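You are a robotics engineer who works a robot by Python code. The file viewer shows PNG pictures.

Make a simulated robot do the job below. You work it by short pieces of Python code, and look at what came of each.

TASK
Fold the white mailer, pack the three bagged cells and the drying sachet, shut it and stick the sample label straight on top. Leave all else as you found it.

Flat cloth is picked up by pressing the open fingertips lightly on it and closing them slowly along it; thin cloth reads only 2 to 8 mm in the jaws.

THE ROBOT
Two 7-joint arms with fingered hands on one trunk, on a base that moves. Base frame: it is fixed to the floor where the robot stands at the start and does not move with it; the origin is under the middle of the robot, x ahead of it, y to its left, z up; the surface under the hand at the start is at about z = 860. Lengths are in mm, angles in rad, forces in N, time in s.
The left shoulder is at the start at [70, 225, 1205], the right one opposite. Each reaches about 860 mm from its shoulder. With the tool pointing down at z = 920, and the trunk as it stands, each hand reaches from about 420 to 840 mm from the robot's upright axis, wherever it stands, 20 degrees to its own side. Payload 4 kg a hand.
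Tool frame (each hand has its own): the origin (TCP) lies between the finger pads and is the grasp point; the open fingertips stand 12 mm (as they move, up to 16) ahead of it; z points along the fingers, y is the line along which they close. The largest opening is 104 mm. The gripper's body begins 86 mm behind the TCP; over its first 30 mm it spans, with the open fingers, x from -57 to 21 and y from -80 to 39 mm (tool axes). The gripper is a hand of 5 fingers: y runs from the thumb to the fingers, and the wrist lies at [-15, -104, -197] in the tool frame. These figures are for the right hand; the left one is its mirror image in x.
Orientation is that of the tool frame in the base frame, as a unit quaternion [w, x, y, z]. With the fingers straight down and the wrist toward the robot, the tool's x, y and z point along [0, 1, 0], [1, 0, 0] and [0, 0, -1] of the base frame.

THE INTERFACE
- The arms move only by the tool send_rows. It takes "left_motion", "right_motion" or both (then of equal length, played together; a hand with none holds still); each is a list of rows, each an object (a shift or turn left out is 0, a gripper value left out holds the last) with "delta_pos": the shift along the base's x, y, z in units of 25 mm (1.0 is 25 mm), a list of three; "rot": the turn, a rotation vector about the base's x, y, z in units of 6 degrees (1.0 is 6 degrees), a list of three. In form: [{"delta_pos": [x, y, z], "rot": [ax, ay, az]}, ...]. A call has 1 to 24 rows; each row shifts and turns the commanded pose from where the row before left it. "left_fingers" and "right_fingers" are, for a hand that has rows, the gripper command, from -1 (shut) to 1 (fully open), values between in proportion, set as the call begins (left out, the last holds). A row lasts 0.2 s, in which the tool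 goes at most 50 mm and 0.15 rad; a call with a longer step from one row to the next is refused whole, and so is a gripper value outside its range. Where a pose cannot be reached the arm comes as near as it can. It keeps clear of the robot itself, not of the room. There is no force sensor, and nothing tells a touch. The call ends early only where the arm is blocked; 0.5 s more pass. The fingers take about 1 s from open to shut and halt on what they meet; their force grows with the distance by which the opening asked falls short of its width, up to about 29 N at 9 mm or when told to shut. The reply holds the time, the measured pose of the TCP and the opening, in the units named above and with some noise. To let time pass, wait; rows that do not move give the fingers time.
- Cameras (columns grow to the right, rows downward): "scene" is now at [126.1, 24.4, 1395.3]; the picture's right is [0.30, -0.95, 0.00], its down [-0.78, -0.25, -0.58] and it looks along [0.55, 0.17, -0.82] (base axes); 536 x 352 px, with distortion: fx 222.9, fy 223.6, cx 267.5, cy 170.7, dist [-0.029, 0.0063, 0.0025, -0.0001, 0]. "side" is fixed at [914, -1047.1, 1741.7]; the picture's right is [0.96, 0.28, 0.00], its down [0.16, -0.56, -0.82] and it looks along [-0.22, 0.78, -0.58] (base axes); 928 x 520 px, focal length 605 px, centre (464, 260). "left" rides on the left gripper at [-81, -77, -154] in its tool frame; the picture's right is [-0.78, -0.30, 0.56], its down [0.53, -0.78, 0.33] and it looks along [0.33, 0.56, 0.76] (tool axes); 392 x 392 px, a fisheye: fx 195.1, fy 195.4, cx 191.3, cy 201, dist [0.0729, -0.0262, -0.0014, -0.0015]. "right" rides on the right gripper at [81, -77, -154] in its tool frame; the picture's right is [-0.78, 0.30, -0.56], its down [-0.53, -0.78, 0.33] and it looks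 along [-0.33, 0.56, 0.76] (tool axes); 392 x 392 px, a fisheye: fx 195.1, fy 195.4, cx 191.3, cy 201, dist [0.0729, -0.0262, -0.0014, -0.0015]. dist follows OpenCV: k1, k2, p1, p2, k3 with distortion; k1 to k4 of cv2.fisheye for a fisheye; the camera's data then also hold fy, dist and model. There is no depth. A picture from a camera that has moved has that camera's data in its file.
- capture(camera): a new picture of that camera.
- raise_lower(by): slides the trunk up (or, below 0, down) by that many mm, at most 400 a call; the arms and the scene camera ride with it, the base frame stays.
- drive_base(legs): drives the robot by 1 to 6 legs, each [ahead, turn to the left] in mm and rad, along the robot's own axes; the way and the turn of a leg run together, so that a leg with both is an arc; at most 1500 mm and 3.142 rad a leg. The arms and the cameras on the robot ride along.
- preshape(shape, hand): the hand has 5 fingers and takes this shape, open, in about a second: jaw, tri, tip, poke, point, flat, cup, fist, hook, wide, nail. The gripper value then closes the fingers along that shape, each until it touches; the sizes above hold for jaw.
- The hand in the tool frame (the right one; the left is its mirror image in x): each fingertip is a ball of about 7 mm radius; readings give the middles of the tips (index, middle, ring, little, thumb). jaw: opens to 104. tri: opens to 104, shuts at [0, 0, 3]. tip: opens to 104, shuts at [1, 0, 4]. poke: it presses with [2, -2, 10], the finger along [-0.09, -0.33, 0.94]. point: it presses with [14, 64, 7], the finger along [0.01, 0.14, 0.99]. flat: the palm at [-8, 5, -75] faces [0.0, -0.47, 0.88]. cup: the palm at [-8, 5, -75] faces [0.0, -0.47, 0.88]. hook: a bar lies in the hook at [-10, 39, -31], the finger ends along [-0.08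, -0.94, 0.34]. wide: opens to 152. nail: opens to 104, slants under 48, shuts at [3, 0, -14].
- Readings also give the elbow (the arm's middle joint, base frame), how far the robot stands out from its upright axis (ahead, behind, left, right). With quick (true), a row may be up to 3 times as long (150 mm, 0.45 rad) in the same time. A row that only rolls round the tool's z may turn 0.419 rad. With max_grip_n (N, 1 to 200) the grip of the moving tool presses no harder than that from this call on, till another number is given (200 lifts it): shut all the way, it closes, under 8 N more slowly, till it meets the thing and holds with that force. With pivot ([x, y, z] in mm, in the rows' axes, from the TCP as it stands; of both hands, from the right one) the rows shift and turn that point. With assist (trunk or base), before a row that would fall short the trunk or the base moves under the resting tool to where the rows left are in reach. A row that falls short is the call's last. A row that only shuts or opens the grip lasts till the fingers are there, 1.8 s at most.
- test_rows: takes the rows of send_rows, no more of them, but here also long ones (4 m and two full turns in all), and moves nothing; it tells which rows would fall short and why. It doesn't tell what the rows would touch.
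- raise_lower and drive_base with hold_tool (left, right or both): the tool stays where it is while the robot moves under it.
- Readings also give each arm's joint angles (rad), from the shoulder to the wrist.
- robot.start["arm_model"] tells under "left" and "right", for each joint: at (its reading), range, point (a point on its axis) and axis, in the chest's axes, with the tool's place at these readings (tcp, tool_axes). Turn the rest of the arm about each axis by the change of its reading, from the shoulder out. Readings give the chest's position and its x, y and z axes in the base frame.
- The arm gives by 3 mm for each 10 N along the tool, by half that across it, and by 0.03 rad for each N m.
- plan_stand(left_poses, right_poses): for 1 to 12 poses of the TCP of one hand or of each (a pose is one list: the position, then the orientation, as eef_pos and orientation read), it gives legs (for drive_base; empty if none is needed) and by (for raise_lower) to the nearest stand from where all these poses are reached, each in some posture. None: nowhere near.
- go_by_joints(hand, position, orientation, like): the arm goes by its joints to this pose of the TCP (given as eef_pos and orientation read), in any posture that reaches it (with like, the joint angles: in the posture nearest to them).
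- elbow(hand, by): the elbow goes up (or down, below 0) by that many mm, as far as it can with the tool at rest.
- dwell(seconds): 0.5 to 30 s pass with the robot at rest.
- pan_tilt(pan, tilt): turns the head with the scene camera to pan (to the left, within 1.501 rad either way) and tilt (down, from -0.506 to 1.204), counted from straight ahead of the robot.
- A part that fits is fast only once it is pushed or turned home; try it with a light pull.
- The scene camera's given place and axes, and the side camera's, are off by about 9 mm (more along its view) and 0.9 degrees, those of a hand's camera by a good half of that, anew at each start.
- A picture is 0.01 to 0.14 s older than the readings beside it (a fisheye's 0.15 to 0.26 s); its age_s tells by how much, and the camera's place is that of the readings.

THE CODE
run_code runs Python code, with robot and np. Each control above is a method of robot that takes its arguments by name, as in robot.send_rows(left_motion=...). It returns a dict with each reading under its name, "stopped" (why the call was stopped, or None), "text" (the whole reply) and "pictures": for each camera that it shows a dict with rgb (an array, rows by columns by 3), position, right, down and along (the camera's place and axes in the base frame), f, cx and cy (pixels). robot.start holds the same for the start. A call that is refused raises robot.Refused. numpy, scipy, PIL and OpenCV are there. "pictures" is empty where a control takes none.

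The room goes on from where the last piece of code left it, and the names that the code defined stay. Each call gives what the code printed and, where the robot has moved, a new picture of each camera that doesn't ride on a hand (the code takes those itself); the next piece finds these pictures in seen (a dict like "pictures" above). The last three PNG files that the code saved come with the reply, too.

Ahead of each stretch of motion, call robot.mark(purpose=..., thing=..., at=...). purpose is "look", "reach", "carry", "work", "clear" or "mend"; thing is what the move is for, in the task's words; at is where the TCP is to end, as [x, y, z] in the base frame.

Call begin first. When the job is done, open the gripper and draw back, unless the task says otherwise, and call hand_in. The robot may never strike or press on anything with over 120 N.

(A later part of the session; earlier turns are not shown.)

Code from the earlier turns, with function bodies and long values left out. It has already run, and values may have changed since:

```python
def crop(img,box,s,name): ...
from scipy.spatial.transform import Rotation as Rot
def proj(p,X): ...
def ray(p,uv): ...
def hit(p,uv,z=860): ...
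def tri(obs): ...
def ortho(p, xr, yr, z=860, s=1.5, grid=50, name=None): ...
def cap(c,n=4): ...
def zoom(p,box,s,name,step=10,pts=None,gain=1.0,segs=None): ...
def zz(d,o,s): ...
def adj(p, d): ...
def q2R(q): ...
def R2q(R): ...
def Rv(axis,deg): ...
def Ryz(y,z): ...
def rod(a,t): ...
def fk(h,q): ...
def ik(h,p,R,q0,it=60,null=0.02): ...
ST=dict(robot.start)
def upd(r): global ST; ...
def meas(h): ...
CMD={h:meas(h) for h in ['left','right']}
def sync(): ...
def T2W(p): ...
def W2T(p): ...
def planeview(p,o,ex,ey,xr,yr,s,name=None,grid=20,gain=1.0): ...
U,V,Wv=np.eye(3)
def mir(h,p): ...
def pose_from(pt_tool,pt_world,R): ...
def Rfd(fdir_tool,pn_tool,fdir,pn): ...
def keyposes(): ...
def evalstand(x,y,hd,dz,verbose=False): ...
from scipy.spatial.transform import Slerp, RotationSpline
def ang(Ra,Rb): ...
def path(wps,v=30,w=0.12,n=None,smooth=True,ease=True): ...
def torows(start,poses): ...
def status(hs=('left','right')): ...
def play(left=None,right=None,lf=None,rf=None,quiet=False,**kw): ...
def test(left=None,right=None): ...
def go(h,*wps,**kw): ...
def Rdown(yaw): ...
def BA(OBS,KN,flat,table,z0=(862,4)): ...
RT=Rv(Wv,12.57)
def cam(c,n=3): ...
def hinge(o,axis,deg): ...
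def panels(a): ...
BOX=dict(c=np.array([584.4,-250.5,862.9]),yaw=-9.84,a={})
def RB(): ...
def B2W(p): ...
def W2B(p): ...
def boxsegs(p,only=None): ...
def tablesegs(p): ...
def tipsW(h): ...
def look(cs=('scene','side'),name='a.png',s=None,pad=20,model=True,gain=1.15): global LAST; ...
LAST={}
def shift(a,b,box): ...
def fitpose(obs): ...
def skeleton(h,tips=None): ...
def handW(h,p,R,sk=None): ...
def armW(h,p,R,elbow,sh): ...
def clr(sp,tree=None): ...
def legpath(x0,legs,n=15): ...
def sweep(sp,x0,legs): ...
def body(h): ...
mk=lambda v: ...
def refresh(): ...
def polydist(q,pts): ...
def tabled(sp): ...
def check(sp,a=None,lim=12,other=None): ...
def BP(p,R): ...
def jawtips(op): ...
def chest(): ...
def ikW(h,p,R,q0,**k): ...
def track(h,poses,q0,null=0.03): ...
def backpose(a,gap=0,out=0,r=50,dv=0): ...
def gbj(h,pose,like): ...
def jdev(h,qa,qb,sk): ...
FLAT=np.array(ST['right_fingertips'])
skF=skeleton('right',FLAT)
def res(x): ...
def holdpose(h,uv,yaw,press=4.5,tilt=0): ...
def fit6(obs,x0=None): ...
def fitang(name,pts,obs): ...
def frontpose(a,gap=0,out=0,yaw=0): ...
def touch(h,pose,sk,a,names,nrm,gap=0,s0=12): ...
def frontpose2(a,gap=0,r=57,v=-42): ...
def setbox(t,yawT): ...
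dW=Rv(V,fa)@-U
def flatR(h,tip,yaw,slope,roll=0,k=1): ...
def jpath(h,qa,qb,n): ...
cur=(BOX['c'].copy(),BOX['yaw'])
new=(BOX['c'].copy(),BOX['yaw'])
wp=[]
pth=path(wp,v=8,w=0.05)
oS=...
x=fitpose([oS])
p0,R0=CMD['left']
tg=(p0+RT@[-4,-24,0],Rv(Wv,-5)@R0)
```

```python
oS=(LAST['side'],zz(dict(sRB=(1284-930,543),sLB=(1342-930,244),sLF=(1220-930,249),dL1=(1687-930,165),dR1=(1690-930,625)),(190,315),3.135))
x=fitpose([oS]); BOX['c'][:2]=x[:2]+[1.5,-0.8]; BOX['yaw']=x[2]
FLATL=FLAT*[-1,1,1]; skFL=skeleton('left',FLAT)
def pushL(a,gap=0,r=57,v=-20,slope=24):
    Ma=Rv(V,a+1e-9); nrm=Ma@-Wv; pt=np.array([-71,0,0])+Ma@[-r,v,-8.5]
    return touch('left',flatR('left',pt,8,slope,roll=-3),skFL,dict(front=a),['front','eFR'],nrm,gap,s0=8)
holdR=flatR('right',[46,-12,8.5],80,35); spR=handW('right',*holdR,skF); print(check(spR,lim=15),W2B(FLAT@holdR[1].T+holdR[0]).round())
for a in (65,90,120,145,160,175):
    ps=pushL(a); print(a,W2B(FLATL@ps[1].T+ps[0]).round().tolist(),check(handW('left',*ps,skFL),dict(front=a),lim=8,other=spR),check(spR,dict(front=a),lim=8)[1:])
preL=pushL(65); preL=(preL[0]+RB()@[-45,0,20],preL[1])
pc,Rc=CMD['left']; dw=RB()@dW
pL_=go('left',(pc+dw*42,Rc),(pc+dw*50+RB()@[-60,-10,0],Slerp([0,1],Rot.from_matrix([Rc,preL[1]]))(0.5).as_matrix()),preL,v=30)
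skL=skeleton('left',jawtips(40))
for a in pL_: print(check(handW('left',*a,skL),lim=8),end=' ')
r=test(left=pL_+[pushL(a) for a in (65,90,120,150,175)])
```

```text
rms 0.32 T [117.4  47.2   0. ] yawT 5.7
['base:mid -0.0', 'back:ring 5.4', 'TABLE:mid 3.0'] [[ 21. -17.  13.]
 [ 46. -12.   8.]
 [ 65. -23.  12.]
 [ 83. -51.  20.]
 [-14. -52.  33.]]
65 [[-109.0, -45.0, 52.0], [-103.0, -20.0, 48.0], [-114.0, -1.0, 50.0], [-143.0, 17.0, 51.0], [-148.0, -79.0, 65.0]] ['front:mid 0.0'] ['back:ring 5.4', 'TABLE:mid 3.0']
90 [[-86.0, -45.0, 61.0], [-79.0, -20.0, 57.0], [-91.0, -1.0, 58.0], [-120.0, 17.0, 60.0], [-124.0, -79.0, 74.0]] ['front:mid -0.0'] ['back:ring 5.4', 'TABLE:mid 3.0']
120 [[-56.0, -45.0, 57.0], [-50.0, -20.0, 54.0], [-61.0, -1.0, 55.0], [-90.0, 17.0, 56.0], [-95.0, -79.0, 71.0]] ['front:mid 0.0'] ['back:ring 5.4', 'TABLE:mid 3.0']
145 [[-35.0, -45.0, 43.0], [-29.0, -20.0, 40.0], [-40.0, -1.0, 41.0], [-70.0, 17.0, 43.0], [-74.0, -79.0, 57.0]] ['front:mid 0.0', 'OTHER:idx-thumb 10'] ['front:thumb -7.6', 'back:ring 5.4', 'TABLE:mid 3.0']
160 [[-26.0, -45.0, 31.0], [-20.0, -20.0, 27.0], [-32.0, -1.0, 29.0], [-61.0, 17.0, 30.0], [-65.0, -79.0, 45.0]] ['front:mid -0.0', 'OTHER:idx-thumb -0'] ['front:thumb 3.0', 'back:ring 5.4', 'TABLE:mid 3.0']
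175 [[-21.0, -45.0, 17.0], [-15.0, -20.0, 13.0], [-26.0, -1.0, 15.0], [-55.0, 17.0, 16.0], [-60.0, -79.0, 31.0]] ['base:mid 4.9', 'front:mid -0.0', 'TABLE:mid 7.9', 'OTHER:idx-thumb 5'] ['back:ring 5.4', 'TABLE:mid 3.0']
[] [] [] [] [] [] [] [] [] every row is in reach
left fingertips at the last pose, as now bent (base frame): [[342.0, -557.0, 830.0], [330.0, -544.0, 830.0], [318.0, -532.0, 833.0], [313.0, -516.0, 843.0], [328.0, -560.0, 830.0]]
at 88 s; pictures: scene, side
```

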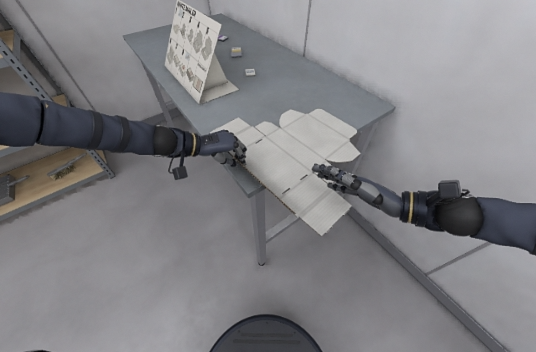

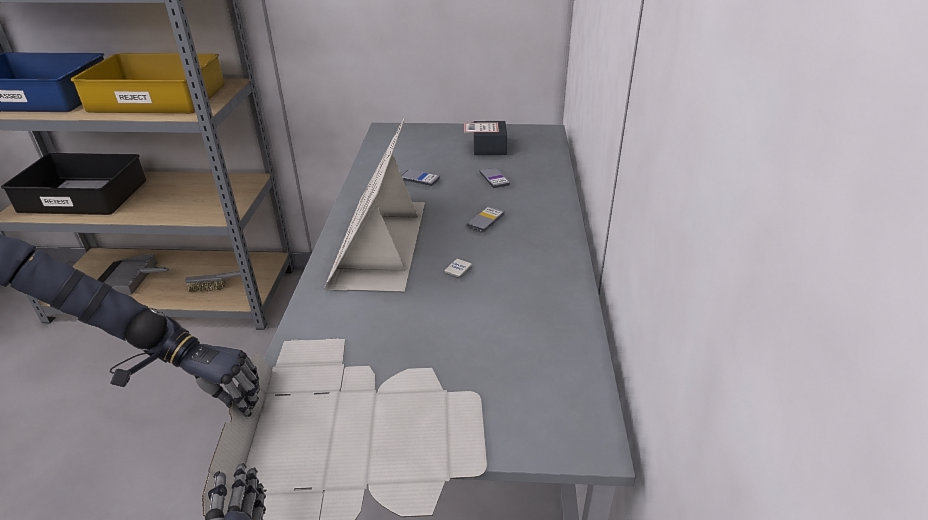

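```python
holdR=flatR('right',[56,-10,8.5],90,35,roll=-9); spR=handW('right',*holdR,skF); print(check(spR,lim=15),W2B(FLAT@holdR[1].T+holdR[0]).round())
for a in (120,145,160,175): print(a,check(handW('left',*pushL(a),skFL),dict(front=a),lim=0,other=spR),check(spR,dict(front=a),lim=10))
hovR=(holdR[0]+RB()@[0,-25,70],holdR[1]); qa=np.array(ST['right_joint angles'])
for like in ([0.8,0.7,-0.9,1.8,1.2,-0.9,0.1],[1.1,0.8,-1.3,1.8,0.8,-1.0,0.6]):
    q2,ep,er,pts=ikW('right',*hovR,like,null=0); print(q2.round(2),ep,W2B(pts[3]).round(),np.round(jdev('right',qa,q2,skF)))
    print([check(handW('right',*b,skF),lim=25) for b in jpath('right',qa,q2,8)])
```

```text
['base:mid -0.0', 'back:ring 6.6', 'TABLE:mid 3.0'] [[ 33. -22.  10.]
 [ 56. -10.   8.]
 [ 76. -16.  15.]
 [100. -39.  25.]
 [  6. -65.  27.]]
120 [] ['base:mid -0.0', 'back:ring 6.6', 'TABLE:mid 3.0']
145 [] ['base:mid -0.0', 'back:ring 6.6', 'TABLE:mid 3.0']
160 ['front:mid -0.0', 'OTHER:idx-thumb 23'] ['base:mid -0.0', 'front:thumb 2.2', 'back:ring 6.6', 'TABLE:mid 3.0']
175 ['front:mid -0.0', 'OTHER:idx-thumb 20'] ['base:mid -0.0', 'back:ring 6.6', 'TABLE:mid 3.0']
[ 0.88  0.82 -1.    1.94  0.96 -1.1   0.1 ] 1.6932361049141723e-08 [ 100. -553.  205.] [31.  0. 72.]
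[[], [], [], [], [], [], [], []]
[ 1.15  0.9  -1.35  1.94  1.02 -0.93  0.23] 2.115479753046987e-08 [ 122. -552.  261.] [17.  0. 72.]
[[], [], [], [], [], [], [], []]
at 88 s; pictures: none, as the robot has not moved
```

```python
robot.mark(purpose='clear',thing='white mailer front wall',at=[float(x) for x in preL[0].round()])
play(left=[CMD['left']]*2+pL_,lf=-0.2)
upd(robot.preshape(shape='flat',hand='left'))
robot.mark(purpose='reach',thing='white mailer floor panel',at=[float(x) for x in holdR[0].round()])
gbj('right',hovR,q2); status(['left']); print(ST['left_fingertips'])
look(('scene','side')); look(('right',),'b.png',s=2.5)
```

```text
["left joints allow a turn about the tool's z of: [0.524, -1.92]"]
t 91.6 rows 11
left T [-117.4  -28.3  889.9] err [ 1.2 -1.4  2.2] rot [-0.1 -0.5 -0.1] gap 41.9 elbowT [-537.   54. 1170.] q [ 1.37  1.17 -1.99  2.39  0.24 -0.64  1.2 ]
stopped None t 95.4
right T [188.8 -87.7 917.9] err [-0.7  0.6  1.4] rot [ 0.   0.  -0.2] gap 96.0 elbowT [ 297. -494. 1113.] q [ 1.12  0.9  -1.32  1.95  1.01 -0.95  0.22]
left T [-117.7  -28.6  889.4] err [ 0.9 -1.7  1.7] rot [-0.1 -0.2 -0.2] gap 96.1 elbowT [-535.   53. 1168.] q [ 1.36  1.16 -1.99  2.38  0.23 -0.64  1.21]
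[[-11.3, 96.1, -24.8], [11.3, 105.2, -18.9], [33.4, 97.9, -24.0], [54.5, 75.0, -36.4], [-39.9, 56.5, -46.5]]
scene box (188, 87, 378, 254) scale 4.79
side box (182, 318, 507, 520) scale 3.077
right box (0, 0, 392, 392) scale 2.5
at 95 s; pictures: scene, side, a.png, b.png
```

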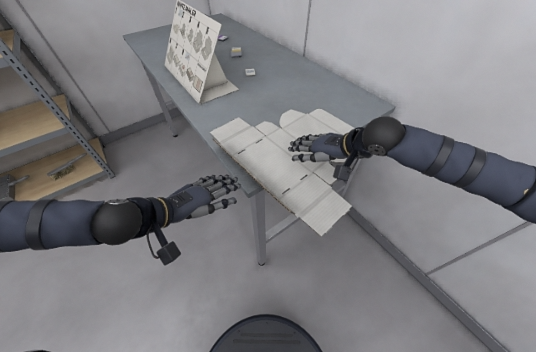

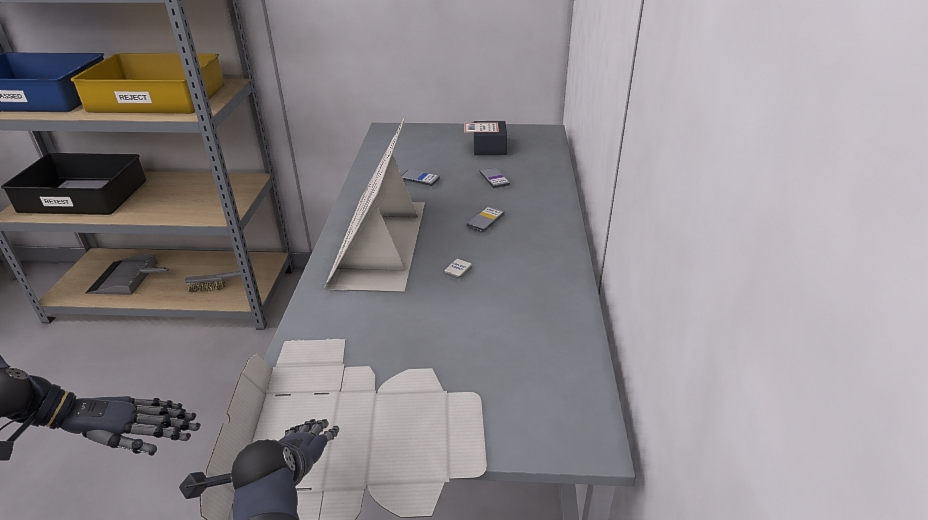

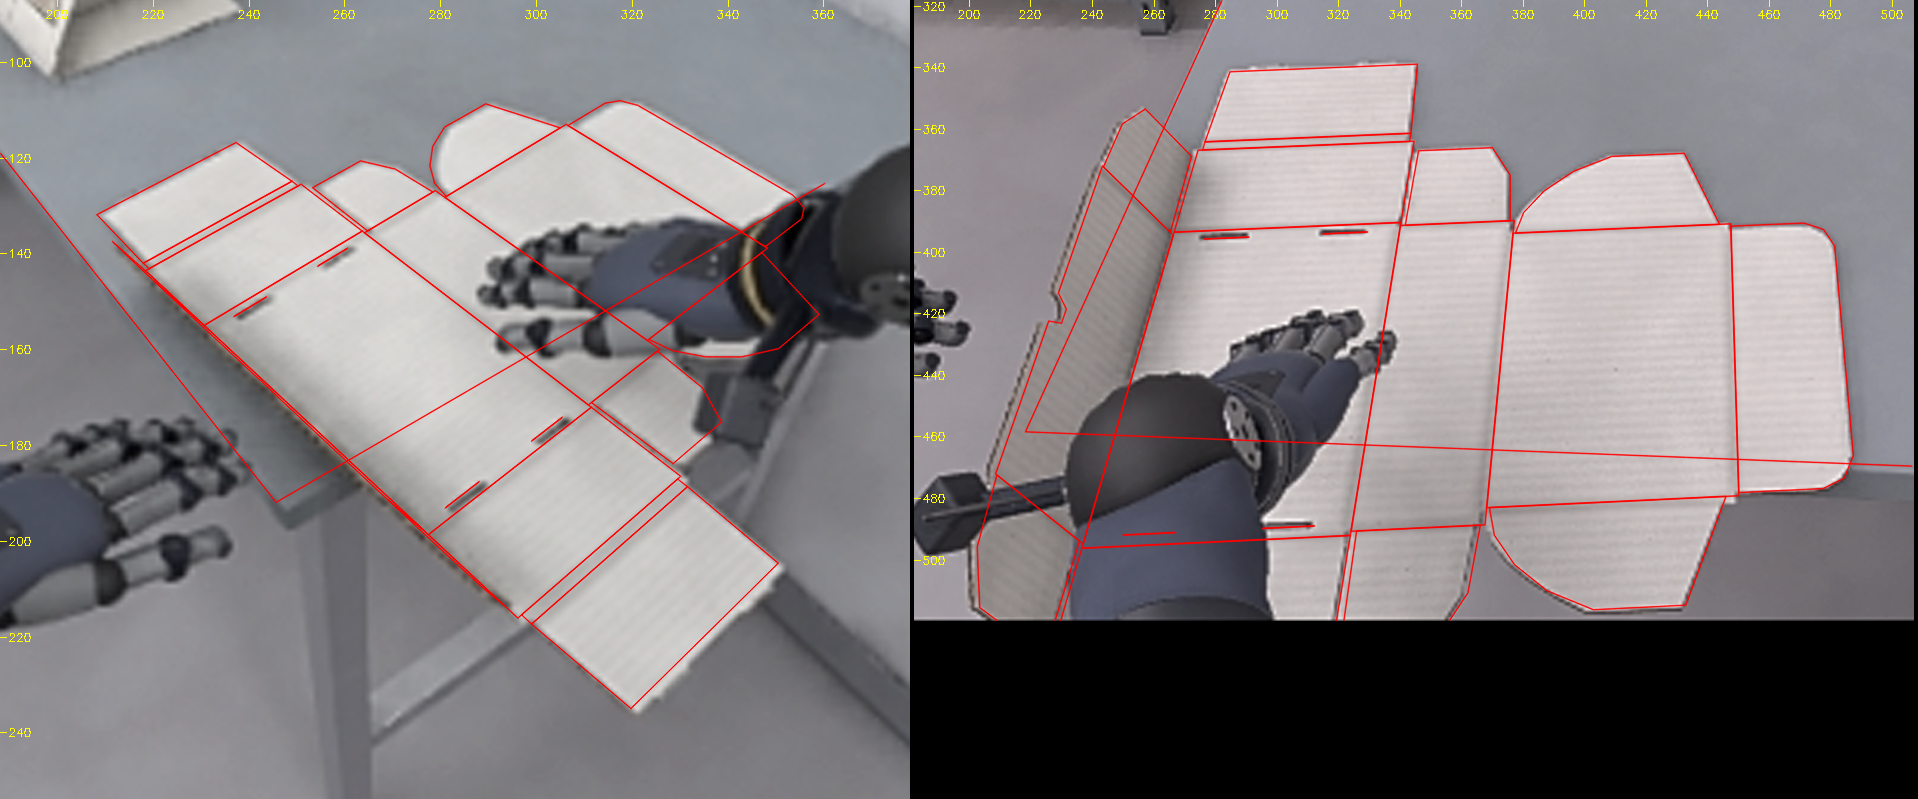

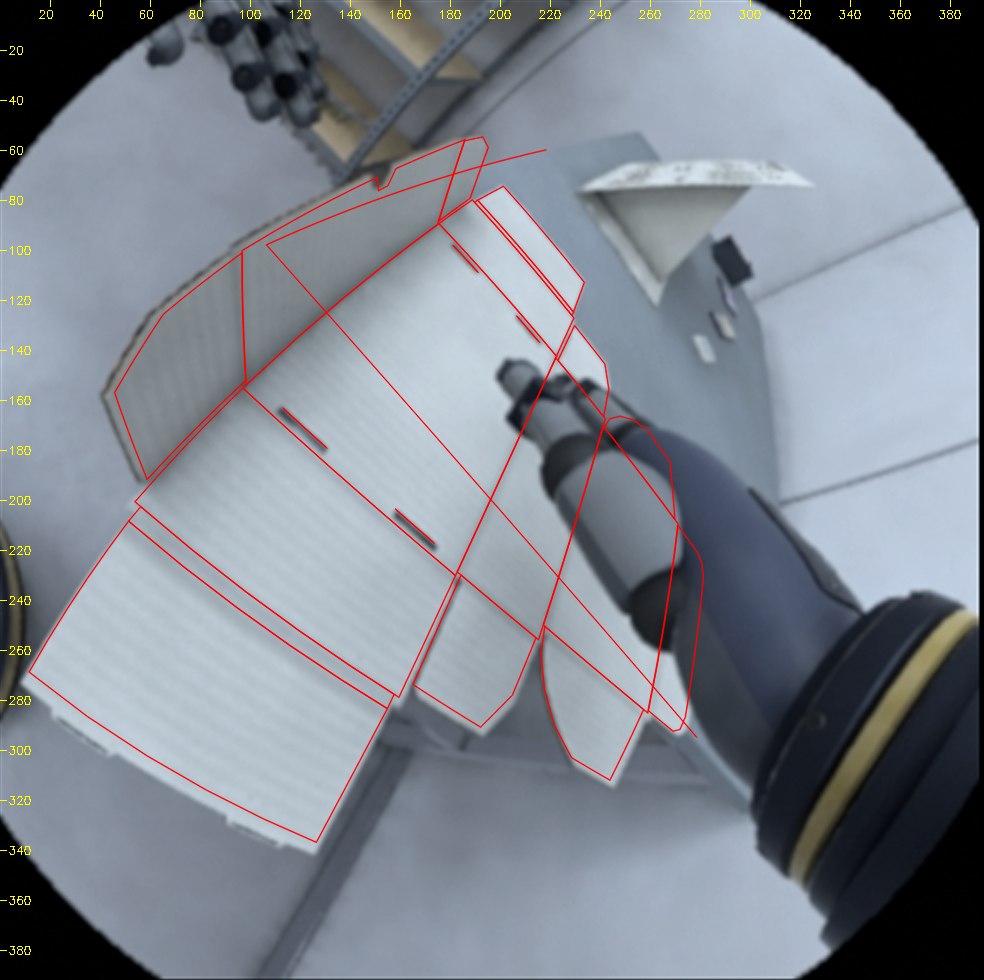

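```python
CMD['left']=(meas('left')[0]-[0,0,0.5],CMD['left'][1])
hp=(holdR[0]-[0,0,10],holdR[1])
play(right=go('right',(holdR[0]+[0,0,8],holdR[1]),hp,n=7),left=go('left',pushL(63,gap=2),n=7))
print(ST['right_fingertips']); print(W2B(tipsW('right')).round(1)); print(W2B(tipsW('left')).round(1))
```

```text
["left joints allow a turn about the tool's z of: [5.411, -2.094]", "right joints allow a turn about the tool's z of: [1.745, -2.967]"]
t 97.3 rows 7
left T [-78.2 -21.4 865. ] err [-1.   1.4 -0.7] rot [-0.1 -0.2 -0.4] gap 96.1 elbowT [-491.   70. 1151.] q [ 1.3   1.01 -1.94  2.25  0.2  -0.66  1.26]
right T [186.8 -63.5 839.9] err [-0.3 -0.1  3.4] rot [ 1.2  0.2 -0.1] gap 0.1 elbowT [ 278. -470. 1078.] q [ 1.    0.79 -1.35  1.78  0.87 -0.8   0.22]
[[10.6, 97.3, -25.9], [-10.8, 108.9, -21.4], [-31.9, 98.4, -24.6], [-53.4, 74.0, -34.7], [40.9, 56.3, -46.5]]
[[ 34.3 -21.1   6.3]
 [ 54.9  -7.5   5. ]
 [ 76.3 -16.3  10.5]
 [ 98.5 -39.3  22.3]
 [  5.5 -65.5  21.3]]
[[-113.8  -42.9   48.9]
 [-107.2  -19.3   44. ]
 [-118.8    1.5   46.2]
 [-146.8   18.8   52.3]
 [-152.4  -77.2   63. ]]
at 97 s; pictures: scene, side
```

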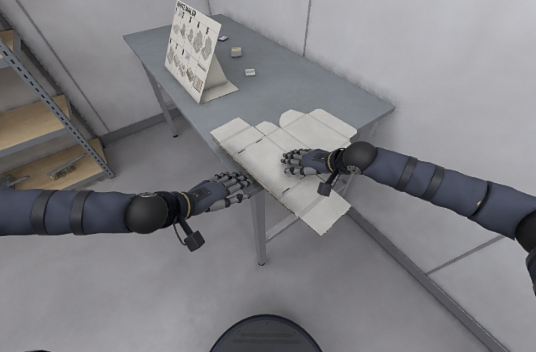

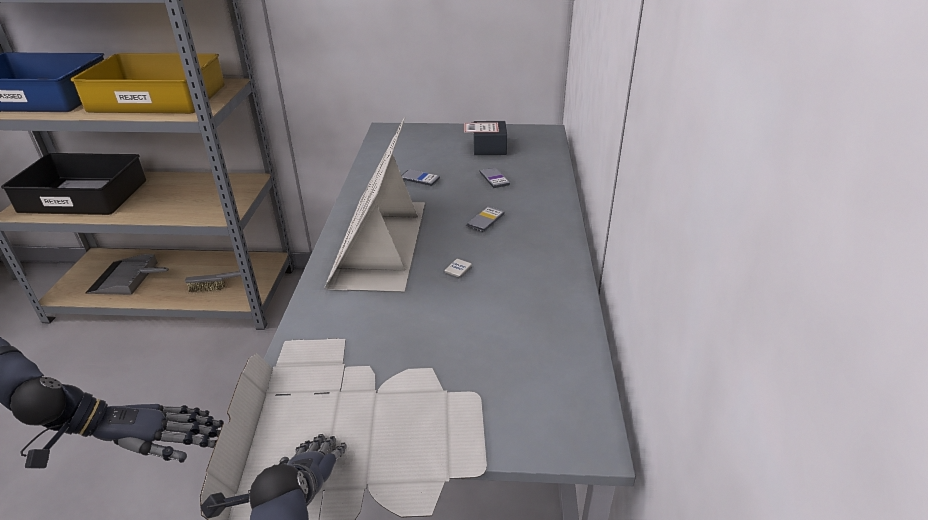

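```python
pc,Rc=CMD['right']; play(right=go('right',(pc-[0,0,8],Rc),n=2)); print(ST['right_fingertips']); print(W2B(tipsW('right')).round(1))
robot.mark(purpose='work',thing='white mailer front wall',at=[float(x) for x in pushL(175)[0].round()])
play(left=path([CMD['left']]+[pushL(a,r=59) for a in np.linspace(70,146,12)],v=9)); status(['right']); print(W2B(tipsW('left')).round(1))
BOX['a']['front']=142
look(('scene','side')); look(('right',),'b.png',s=2.5)
```

```text
["right joints allow a turn about the tool's z of: [2.269, -2.967]"]
t 98.2 rows 2
right T [186.2 -61.8 835.9] err [-0.8  1.6  7.4] rot [ 2.8  0.4 -0.1] gap 0.1 elbowT [ 280. -473. 1074.] q [ 0.97  0.79 -1.35  1.77  0.85 -0.76  0.22]
[[12.1, 98.2, -25.4], [-10.8, 108.9, -21.4], [-31.9, 98.4, -24.6], [-54.9, 73.0, -33.0], [40.9, 56.3, -46.5]]
[[ 32.4 -19.5   4.3]
 [ 54.6  -6.6   4.1]
 [ 76.  -15.6   9.3]
 [100.  -39.6  18.9]
 [  5.2 -65.1  18.8]]
["left joints allow a turn about the tool's z of: [5.585, -2.269]"]
t 100.9 rows 11
left T [  0.6 -15.2 862. ] err [-1.1 -0.3  2.3] rot [ 0.3 -1.4  0. ] gap 96.1 elbowT [-413.   84. 1138.] q [ 1.31  0.77 -1.89  2.06  0.27 -0.68  1.3 ]
right T [185.5 -60.2 838.7] err [-1.5  3.2 10.2] rot [ 3.1  0.3 -0.2] gap 95.9 elbowT [ 277. -471. 1072.] q [ 0.98  0.79 -1.35  1.77  0.85 -0.77  0.22]
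[[-35.8 -44.2  47.8]
 [-27.3 -20.4  47.2]
 [-41.    0.2  45.3]
 [-69.3  17.3  50.8]
 [-74.4 -78.8  61. ]]
scene box (188, 87, 378, 253) scale 4.819
side box (194, 318, 507, 520) scale 3.195
right box (0, 0, 392, 392) scale 2.5
at 101 s; pictures: scene, side, a.png, b.png
```

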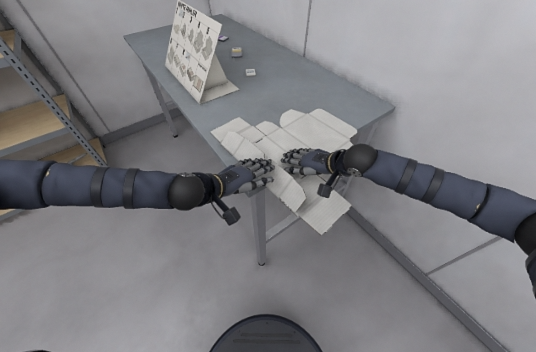

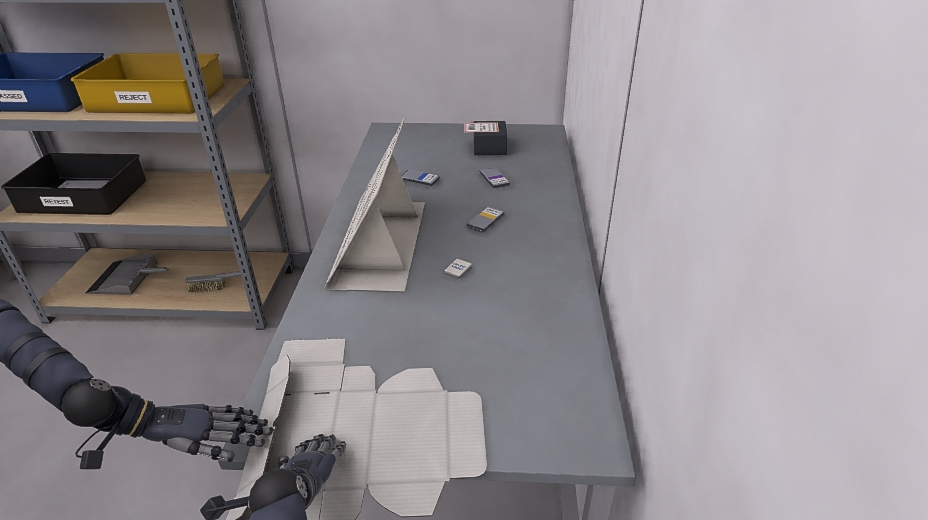

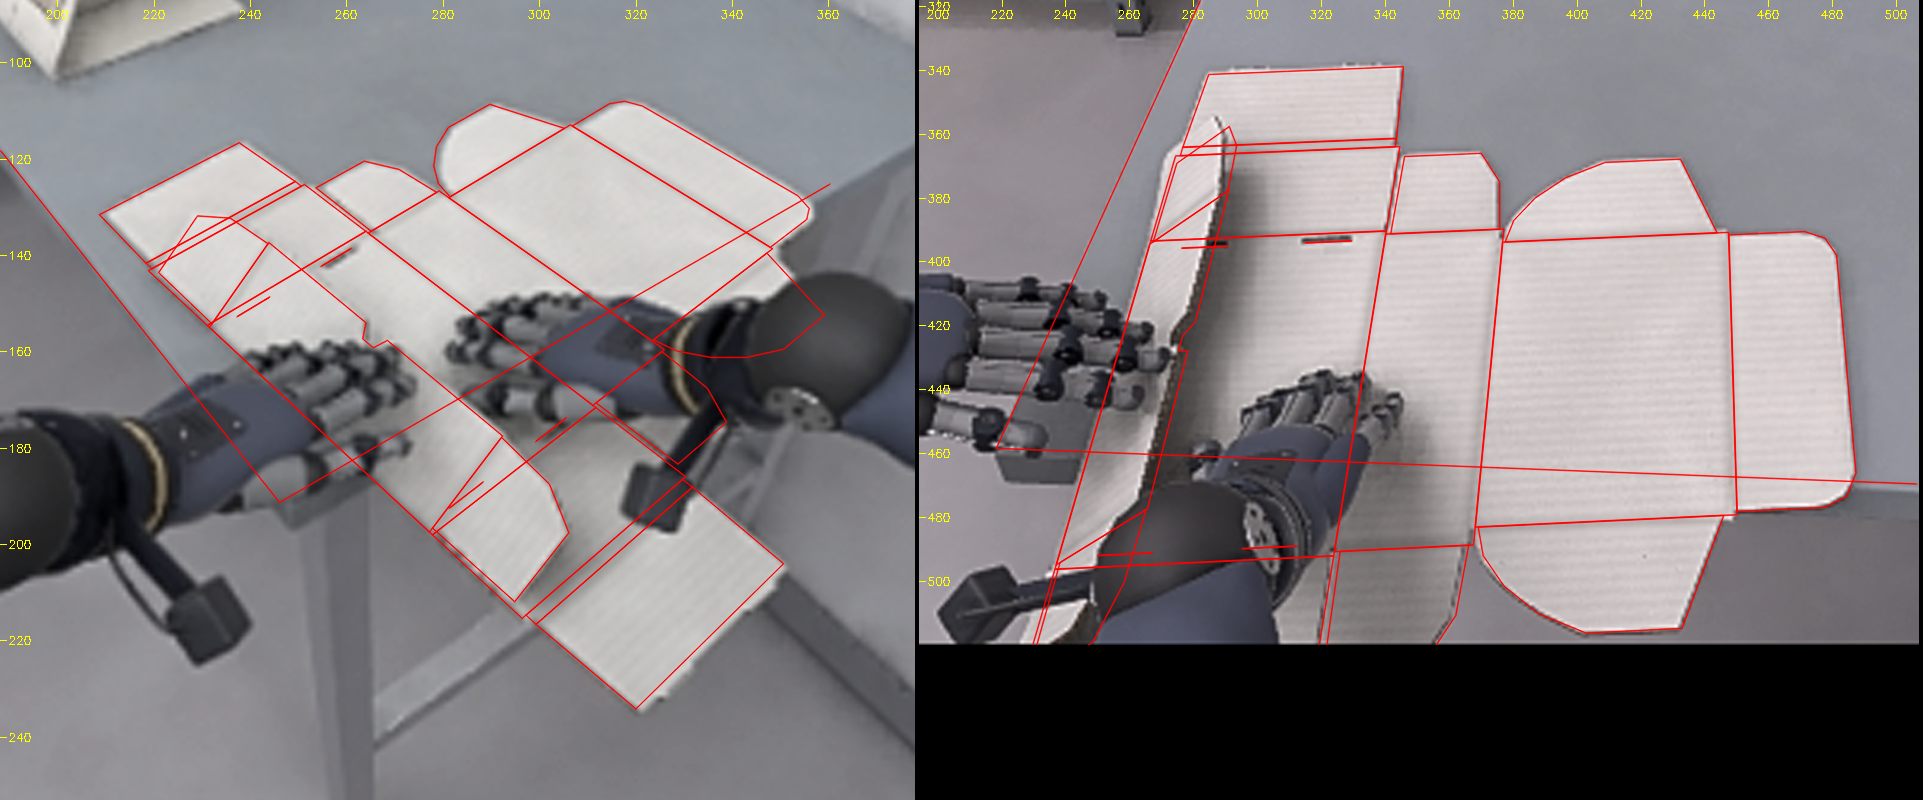

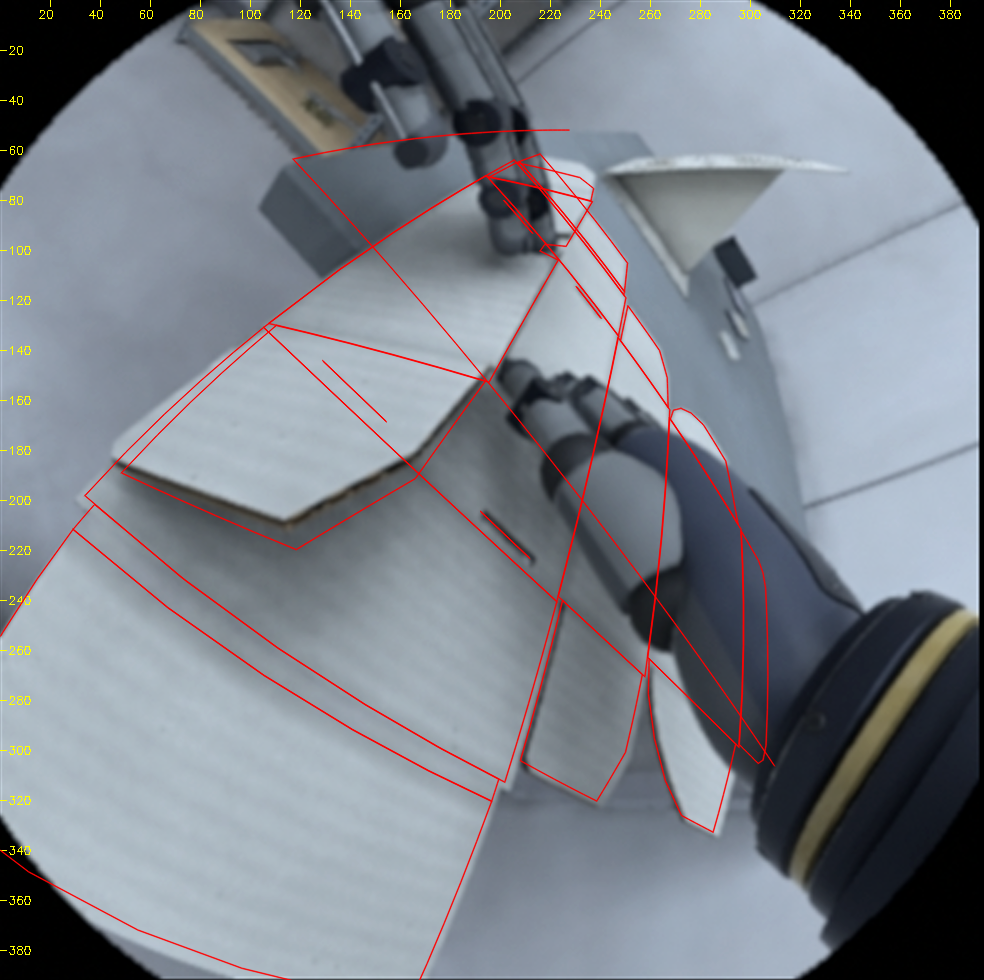

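```python
def lp(tip): return flatR('left',tip,8,24,roll=-3)
pL_=path([CMD['left'],lp([-27,-20,27]),lp([-22,-20,14]),lp([-19,-20,2])],n=8)
pc,Rc=CMD['right']
pR_=[CMD['right']]*3+go('right',(pc+RB()@[6,-3,26],Rc),(pc+RB()@[25,-50,70],Rc),n=5)
play(left=pL_,right=pR_); print(W2B(tipsW('left')).round(1),ST['left_fingertips'])
BOX['a']['front']=175
look(('scene','side')); look(('right','left'),'b.png')
```

```text
["left joints allow a turn about the tool's z of: [5.585, -2.269]", "right joints allow a turn about the tool's z of: [2.618, -3.142]"]
t 103.8 rows 8
left T [ 15.4 -11.2 840.5] err [ 5.9  2.9 18.8] rot [ 1.7 -5.  -0.5] gap 96.1 elbowT [-408.   76. 1110.] q [ 1.2   0.74 -1.85  1.98  0.09 -0.64  1.36]
right T [ 218.5 -111.2  897.6] err [ 1.6 -0.5 -0.9] rot [ 0.2 -0.1 -0.1] gap 0.1 elbowT [ 295. -518. 1114.] q [ 1.08  0.98 -1.32  1.92  1.06 -0.86  0.12]
[[-24.1 -44.1  31.6]
 [-13.2 -18.9  35.2]
 [-29.4  -0.3  28.9]
 [-57.   18.3  34. ]
 [-63.5 -77.9  41.9]] [[-12.0, 95.7, -24.5], [11.2, 110.9, -24.5], [32.2, 96.6, -23.3], [54.5, 75.0, -36.4], [-39.9, 56.5, -46.5]]
scene box (188, 87, 378, 253) scale 4.819
side box (194, 318, 507, 520) scale 3.195
right box (0, 0, 392, 392) scale 2.041
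left box (0, 0, 392, 392) scale 2.041
at 105 s; pictures: scene, side, a.png, b.png
```

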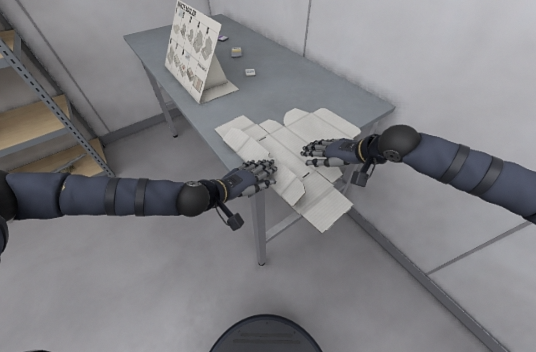

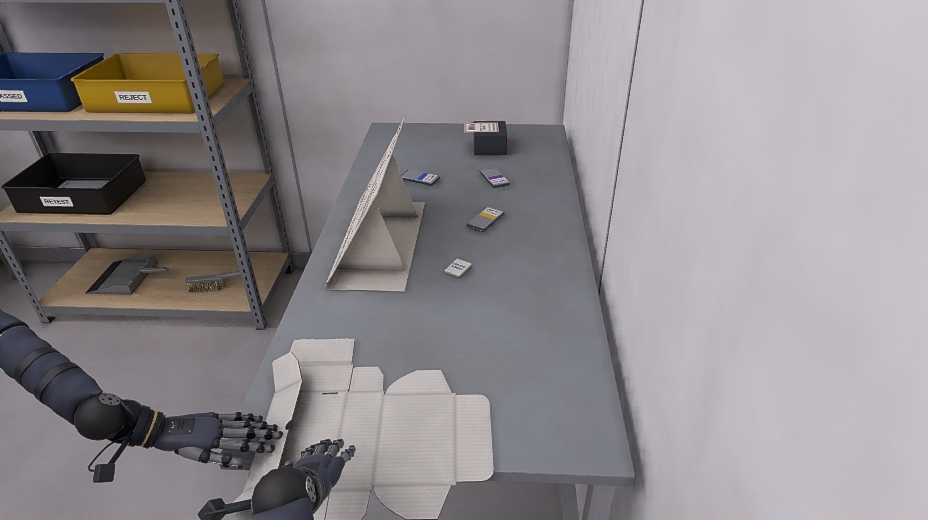

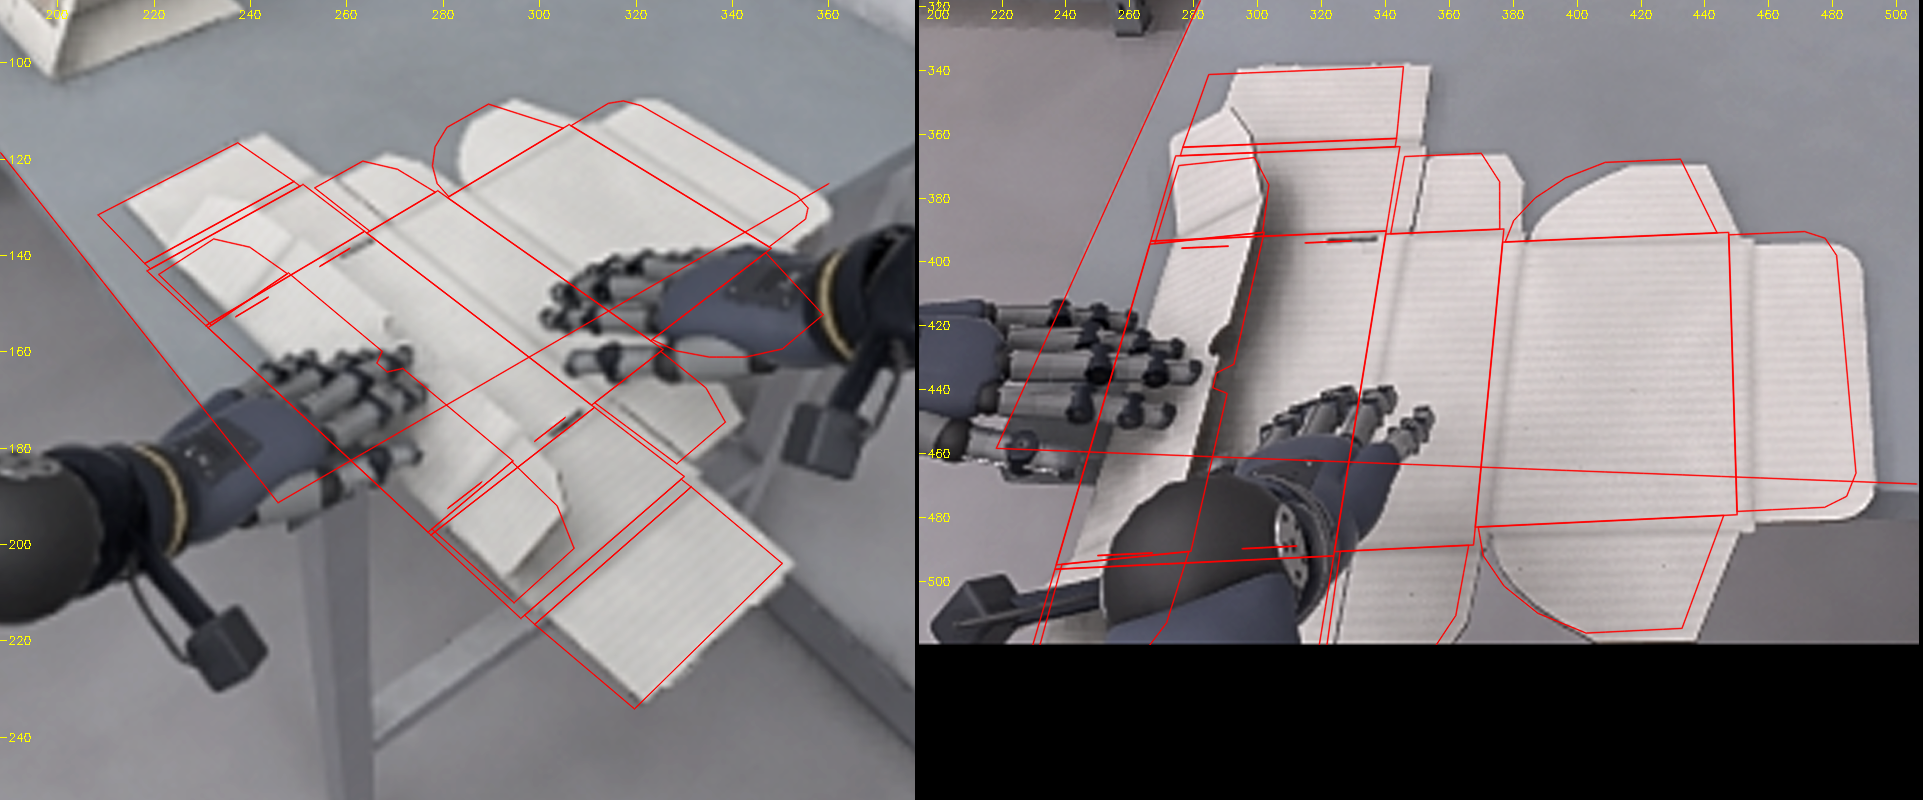

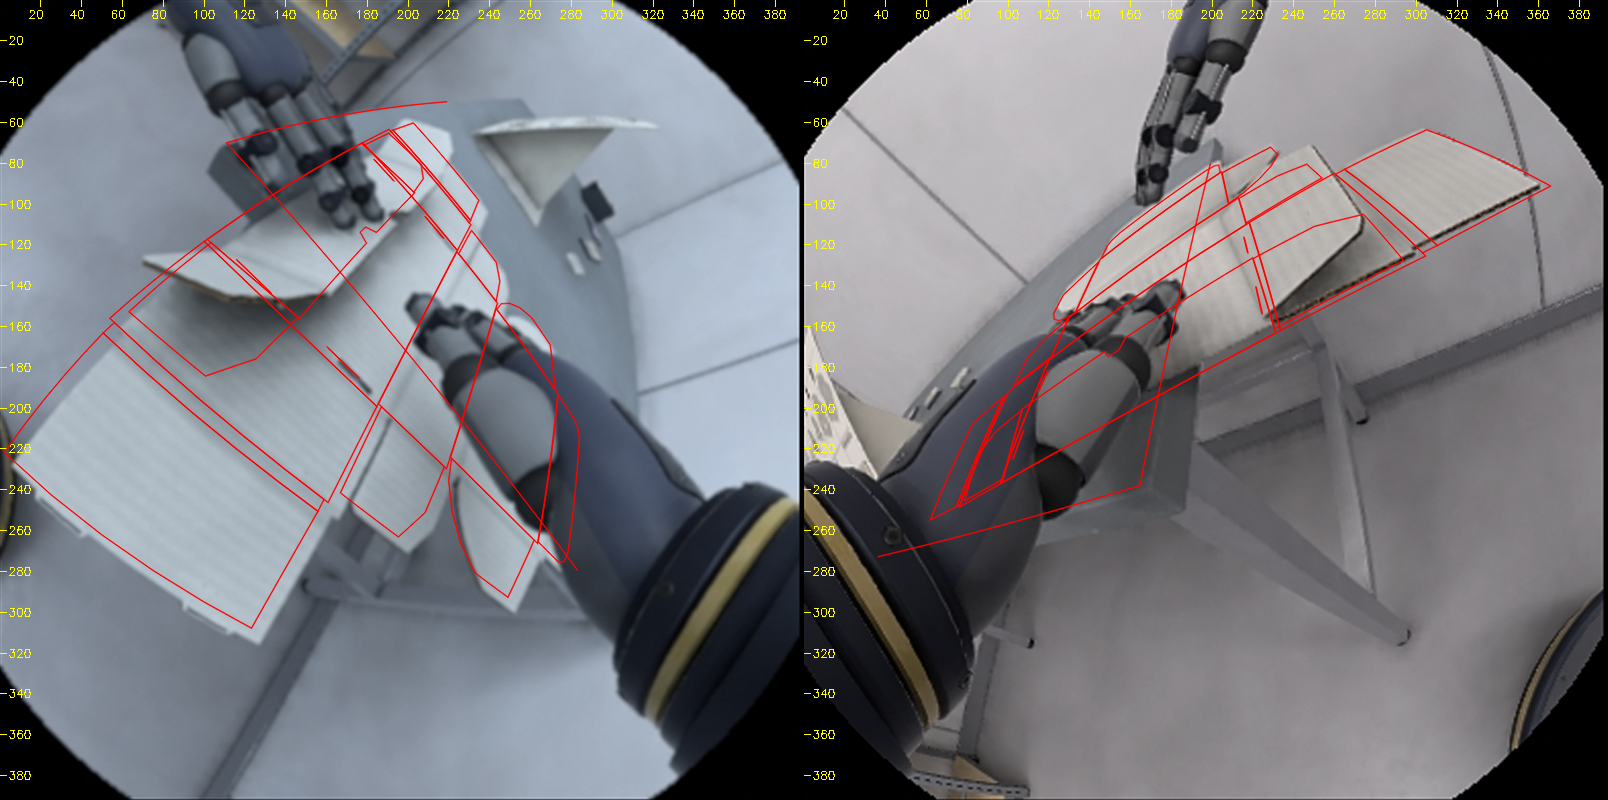

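```python
pc,Rc=CMD['left']; play(left=go('left',(pc+[0,0,10],Rc),n=2)); print(W2B(tipsW('left')).round(1))
BOX['a']['front']=150; BOX['c']+=RB()@[13,0,0]; BOX['yaw']-=1.2
look(('side',),s=4.5); look(('right',),'b.png',s=3)
```

```text
["left joints allow a turn about the tool's z of: [5.585, -2.269]"]
t 105.9 rows 2
left T [ 15.1 -10.9 843.8] err [ 5.5  3.2 12.1] rot [ 1.4 -3.6 -0.4] gap 96.1 elbowT [-404.   81. 1117.] q [ 1.24  0.74 -1.87  2.    0.15 -0.65  1.34]
[[-23.1 -43.5  32.8]
 [-14.5 -18.8  31.7]
 [-26.9   1.3  30.9]
 [-56.1  18.9  35.9]
 [-62.2 -77.3  44.2]]
side box (199, 318, 514, 520) scale 4.5
right box (0, 0, 392, 392) scale 3
at 106 s; pictures: scene, side, a.png, b.png
```

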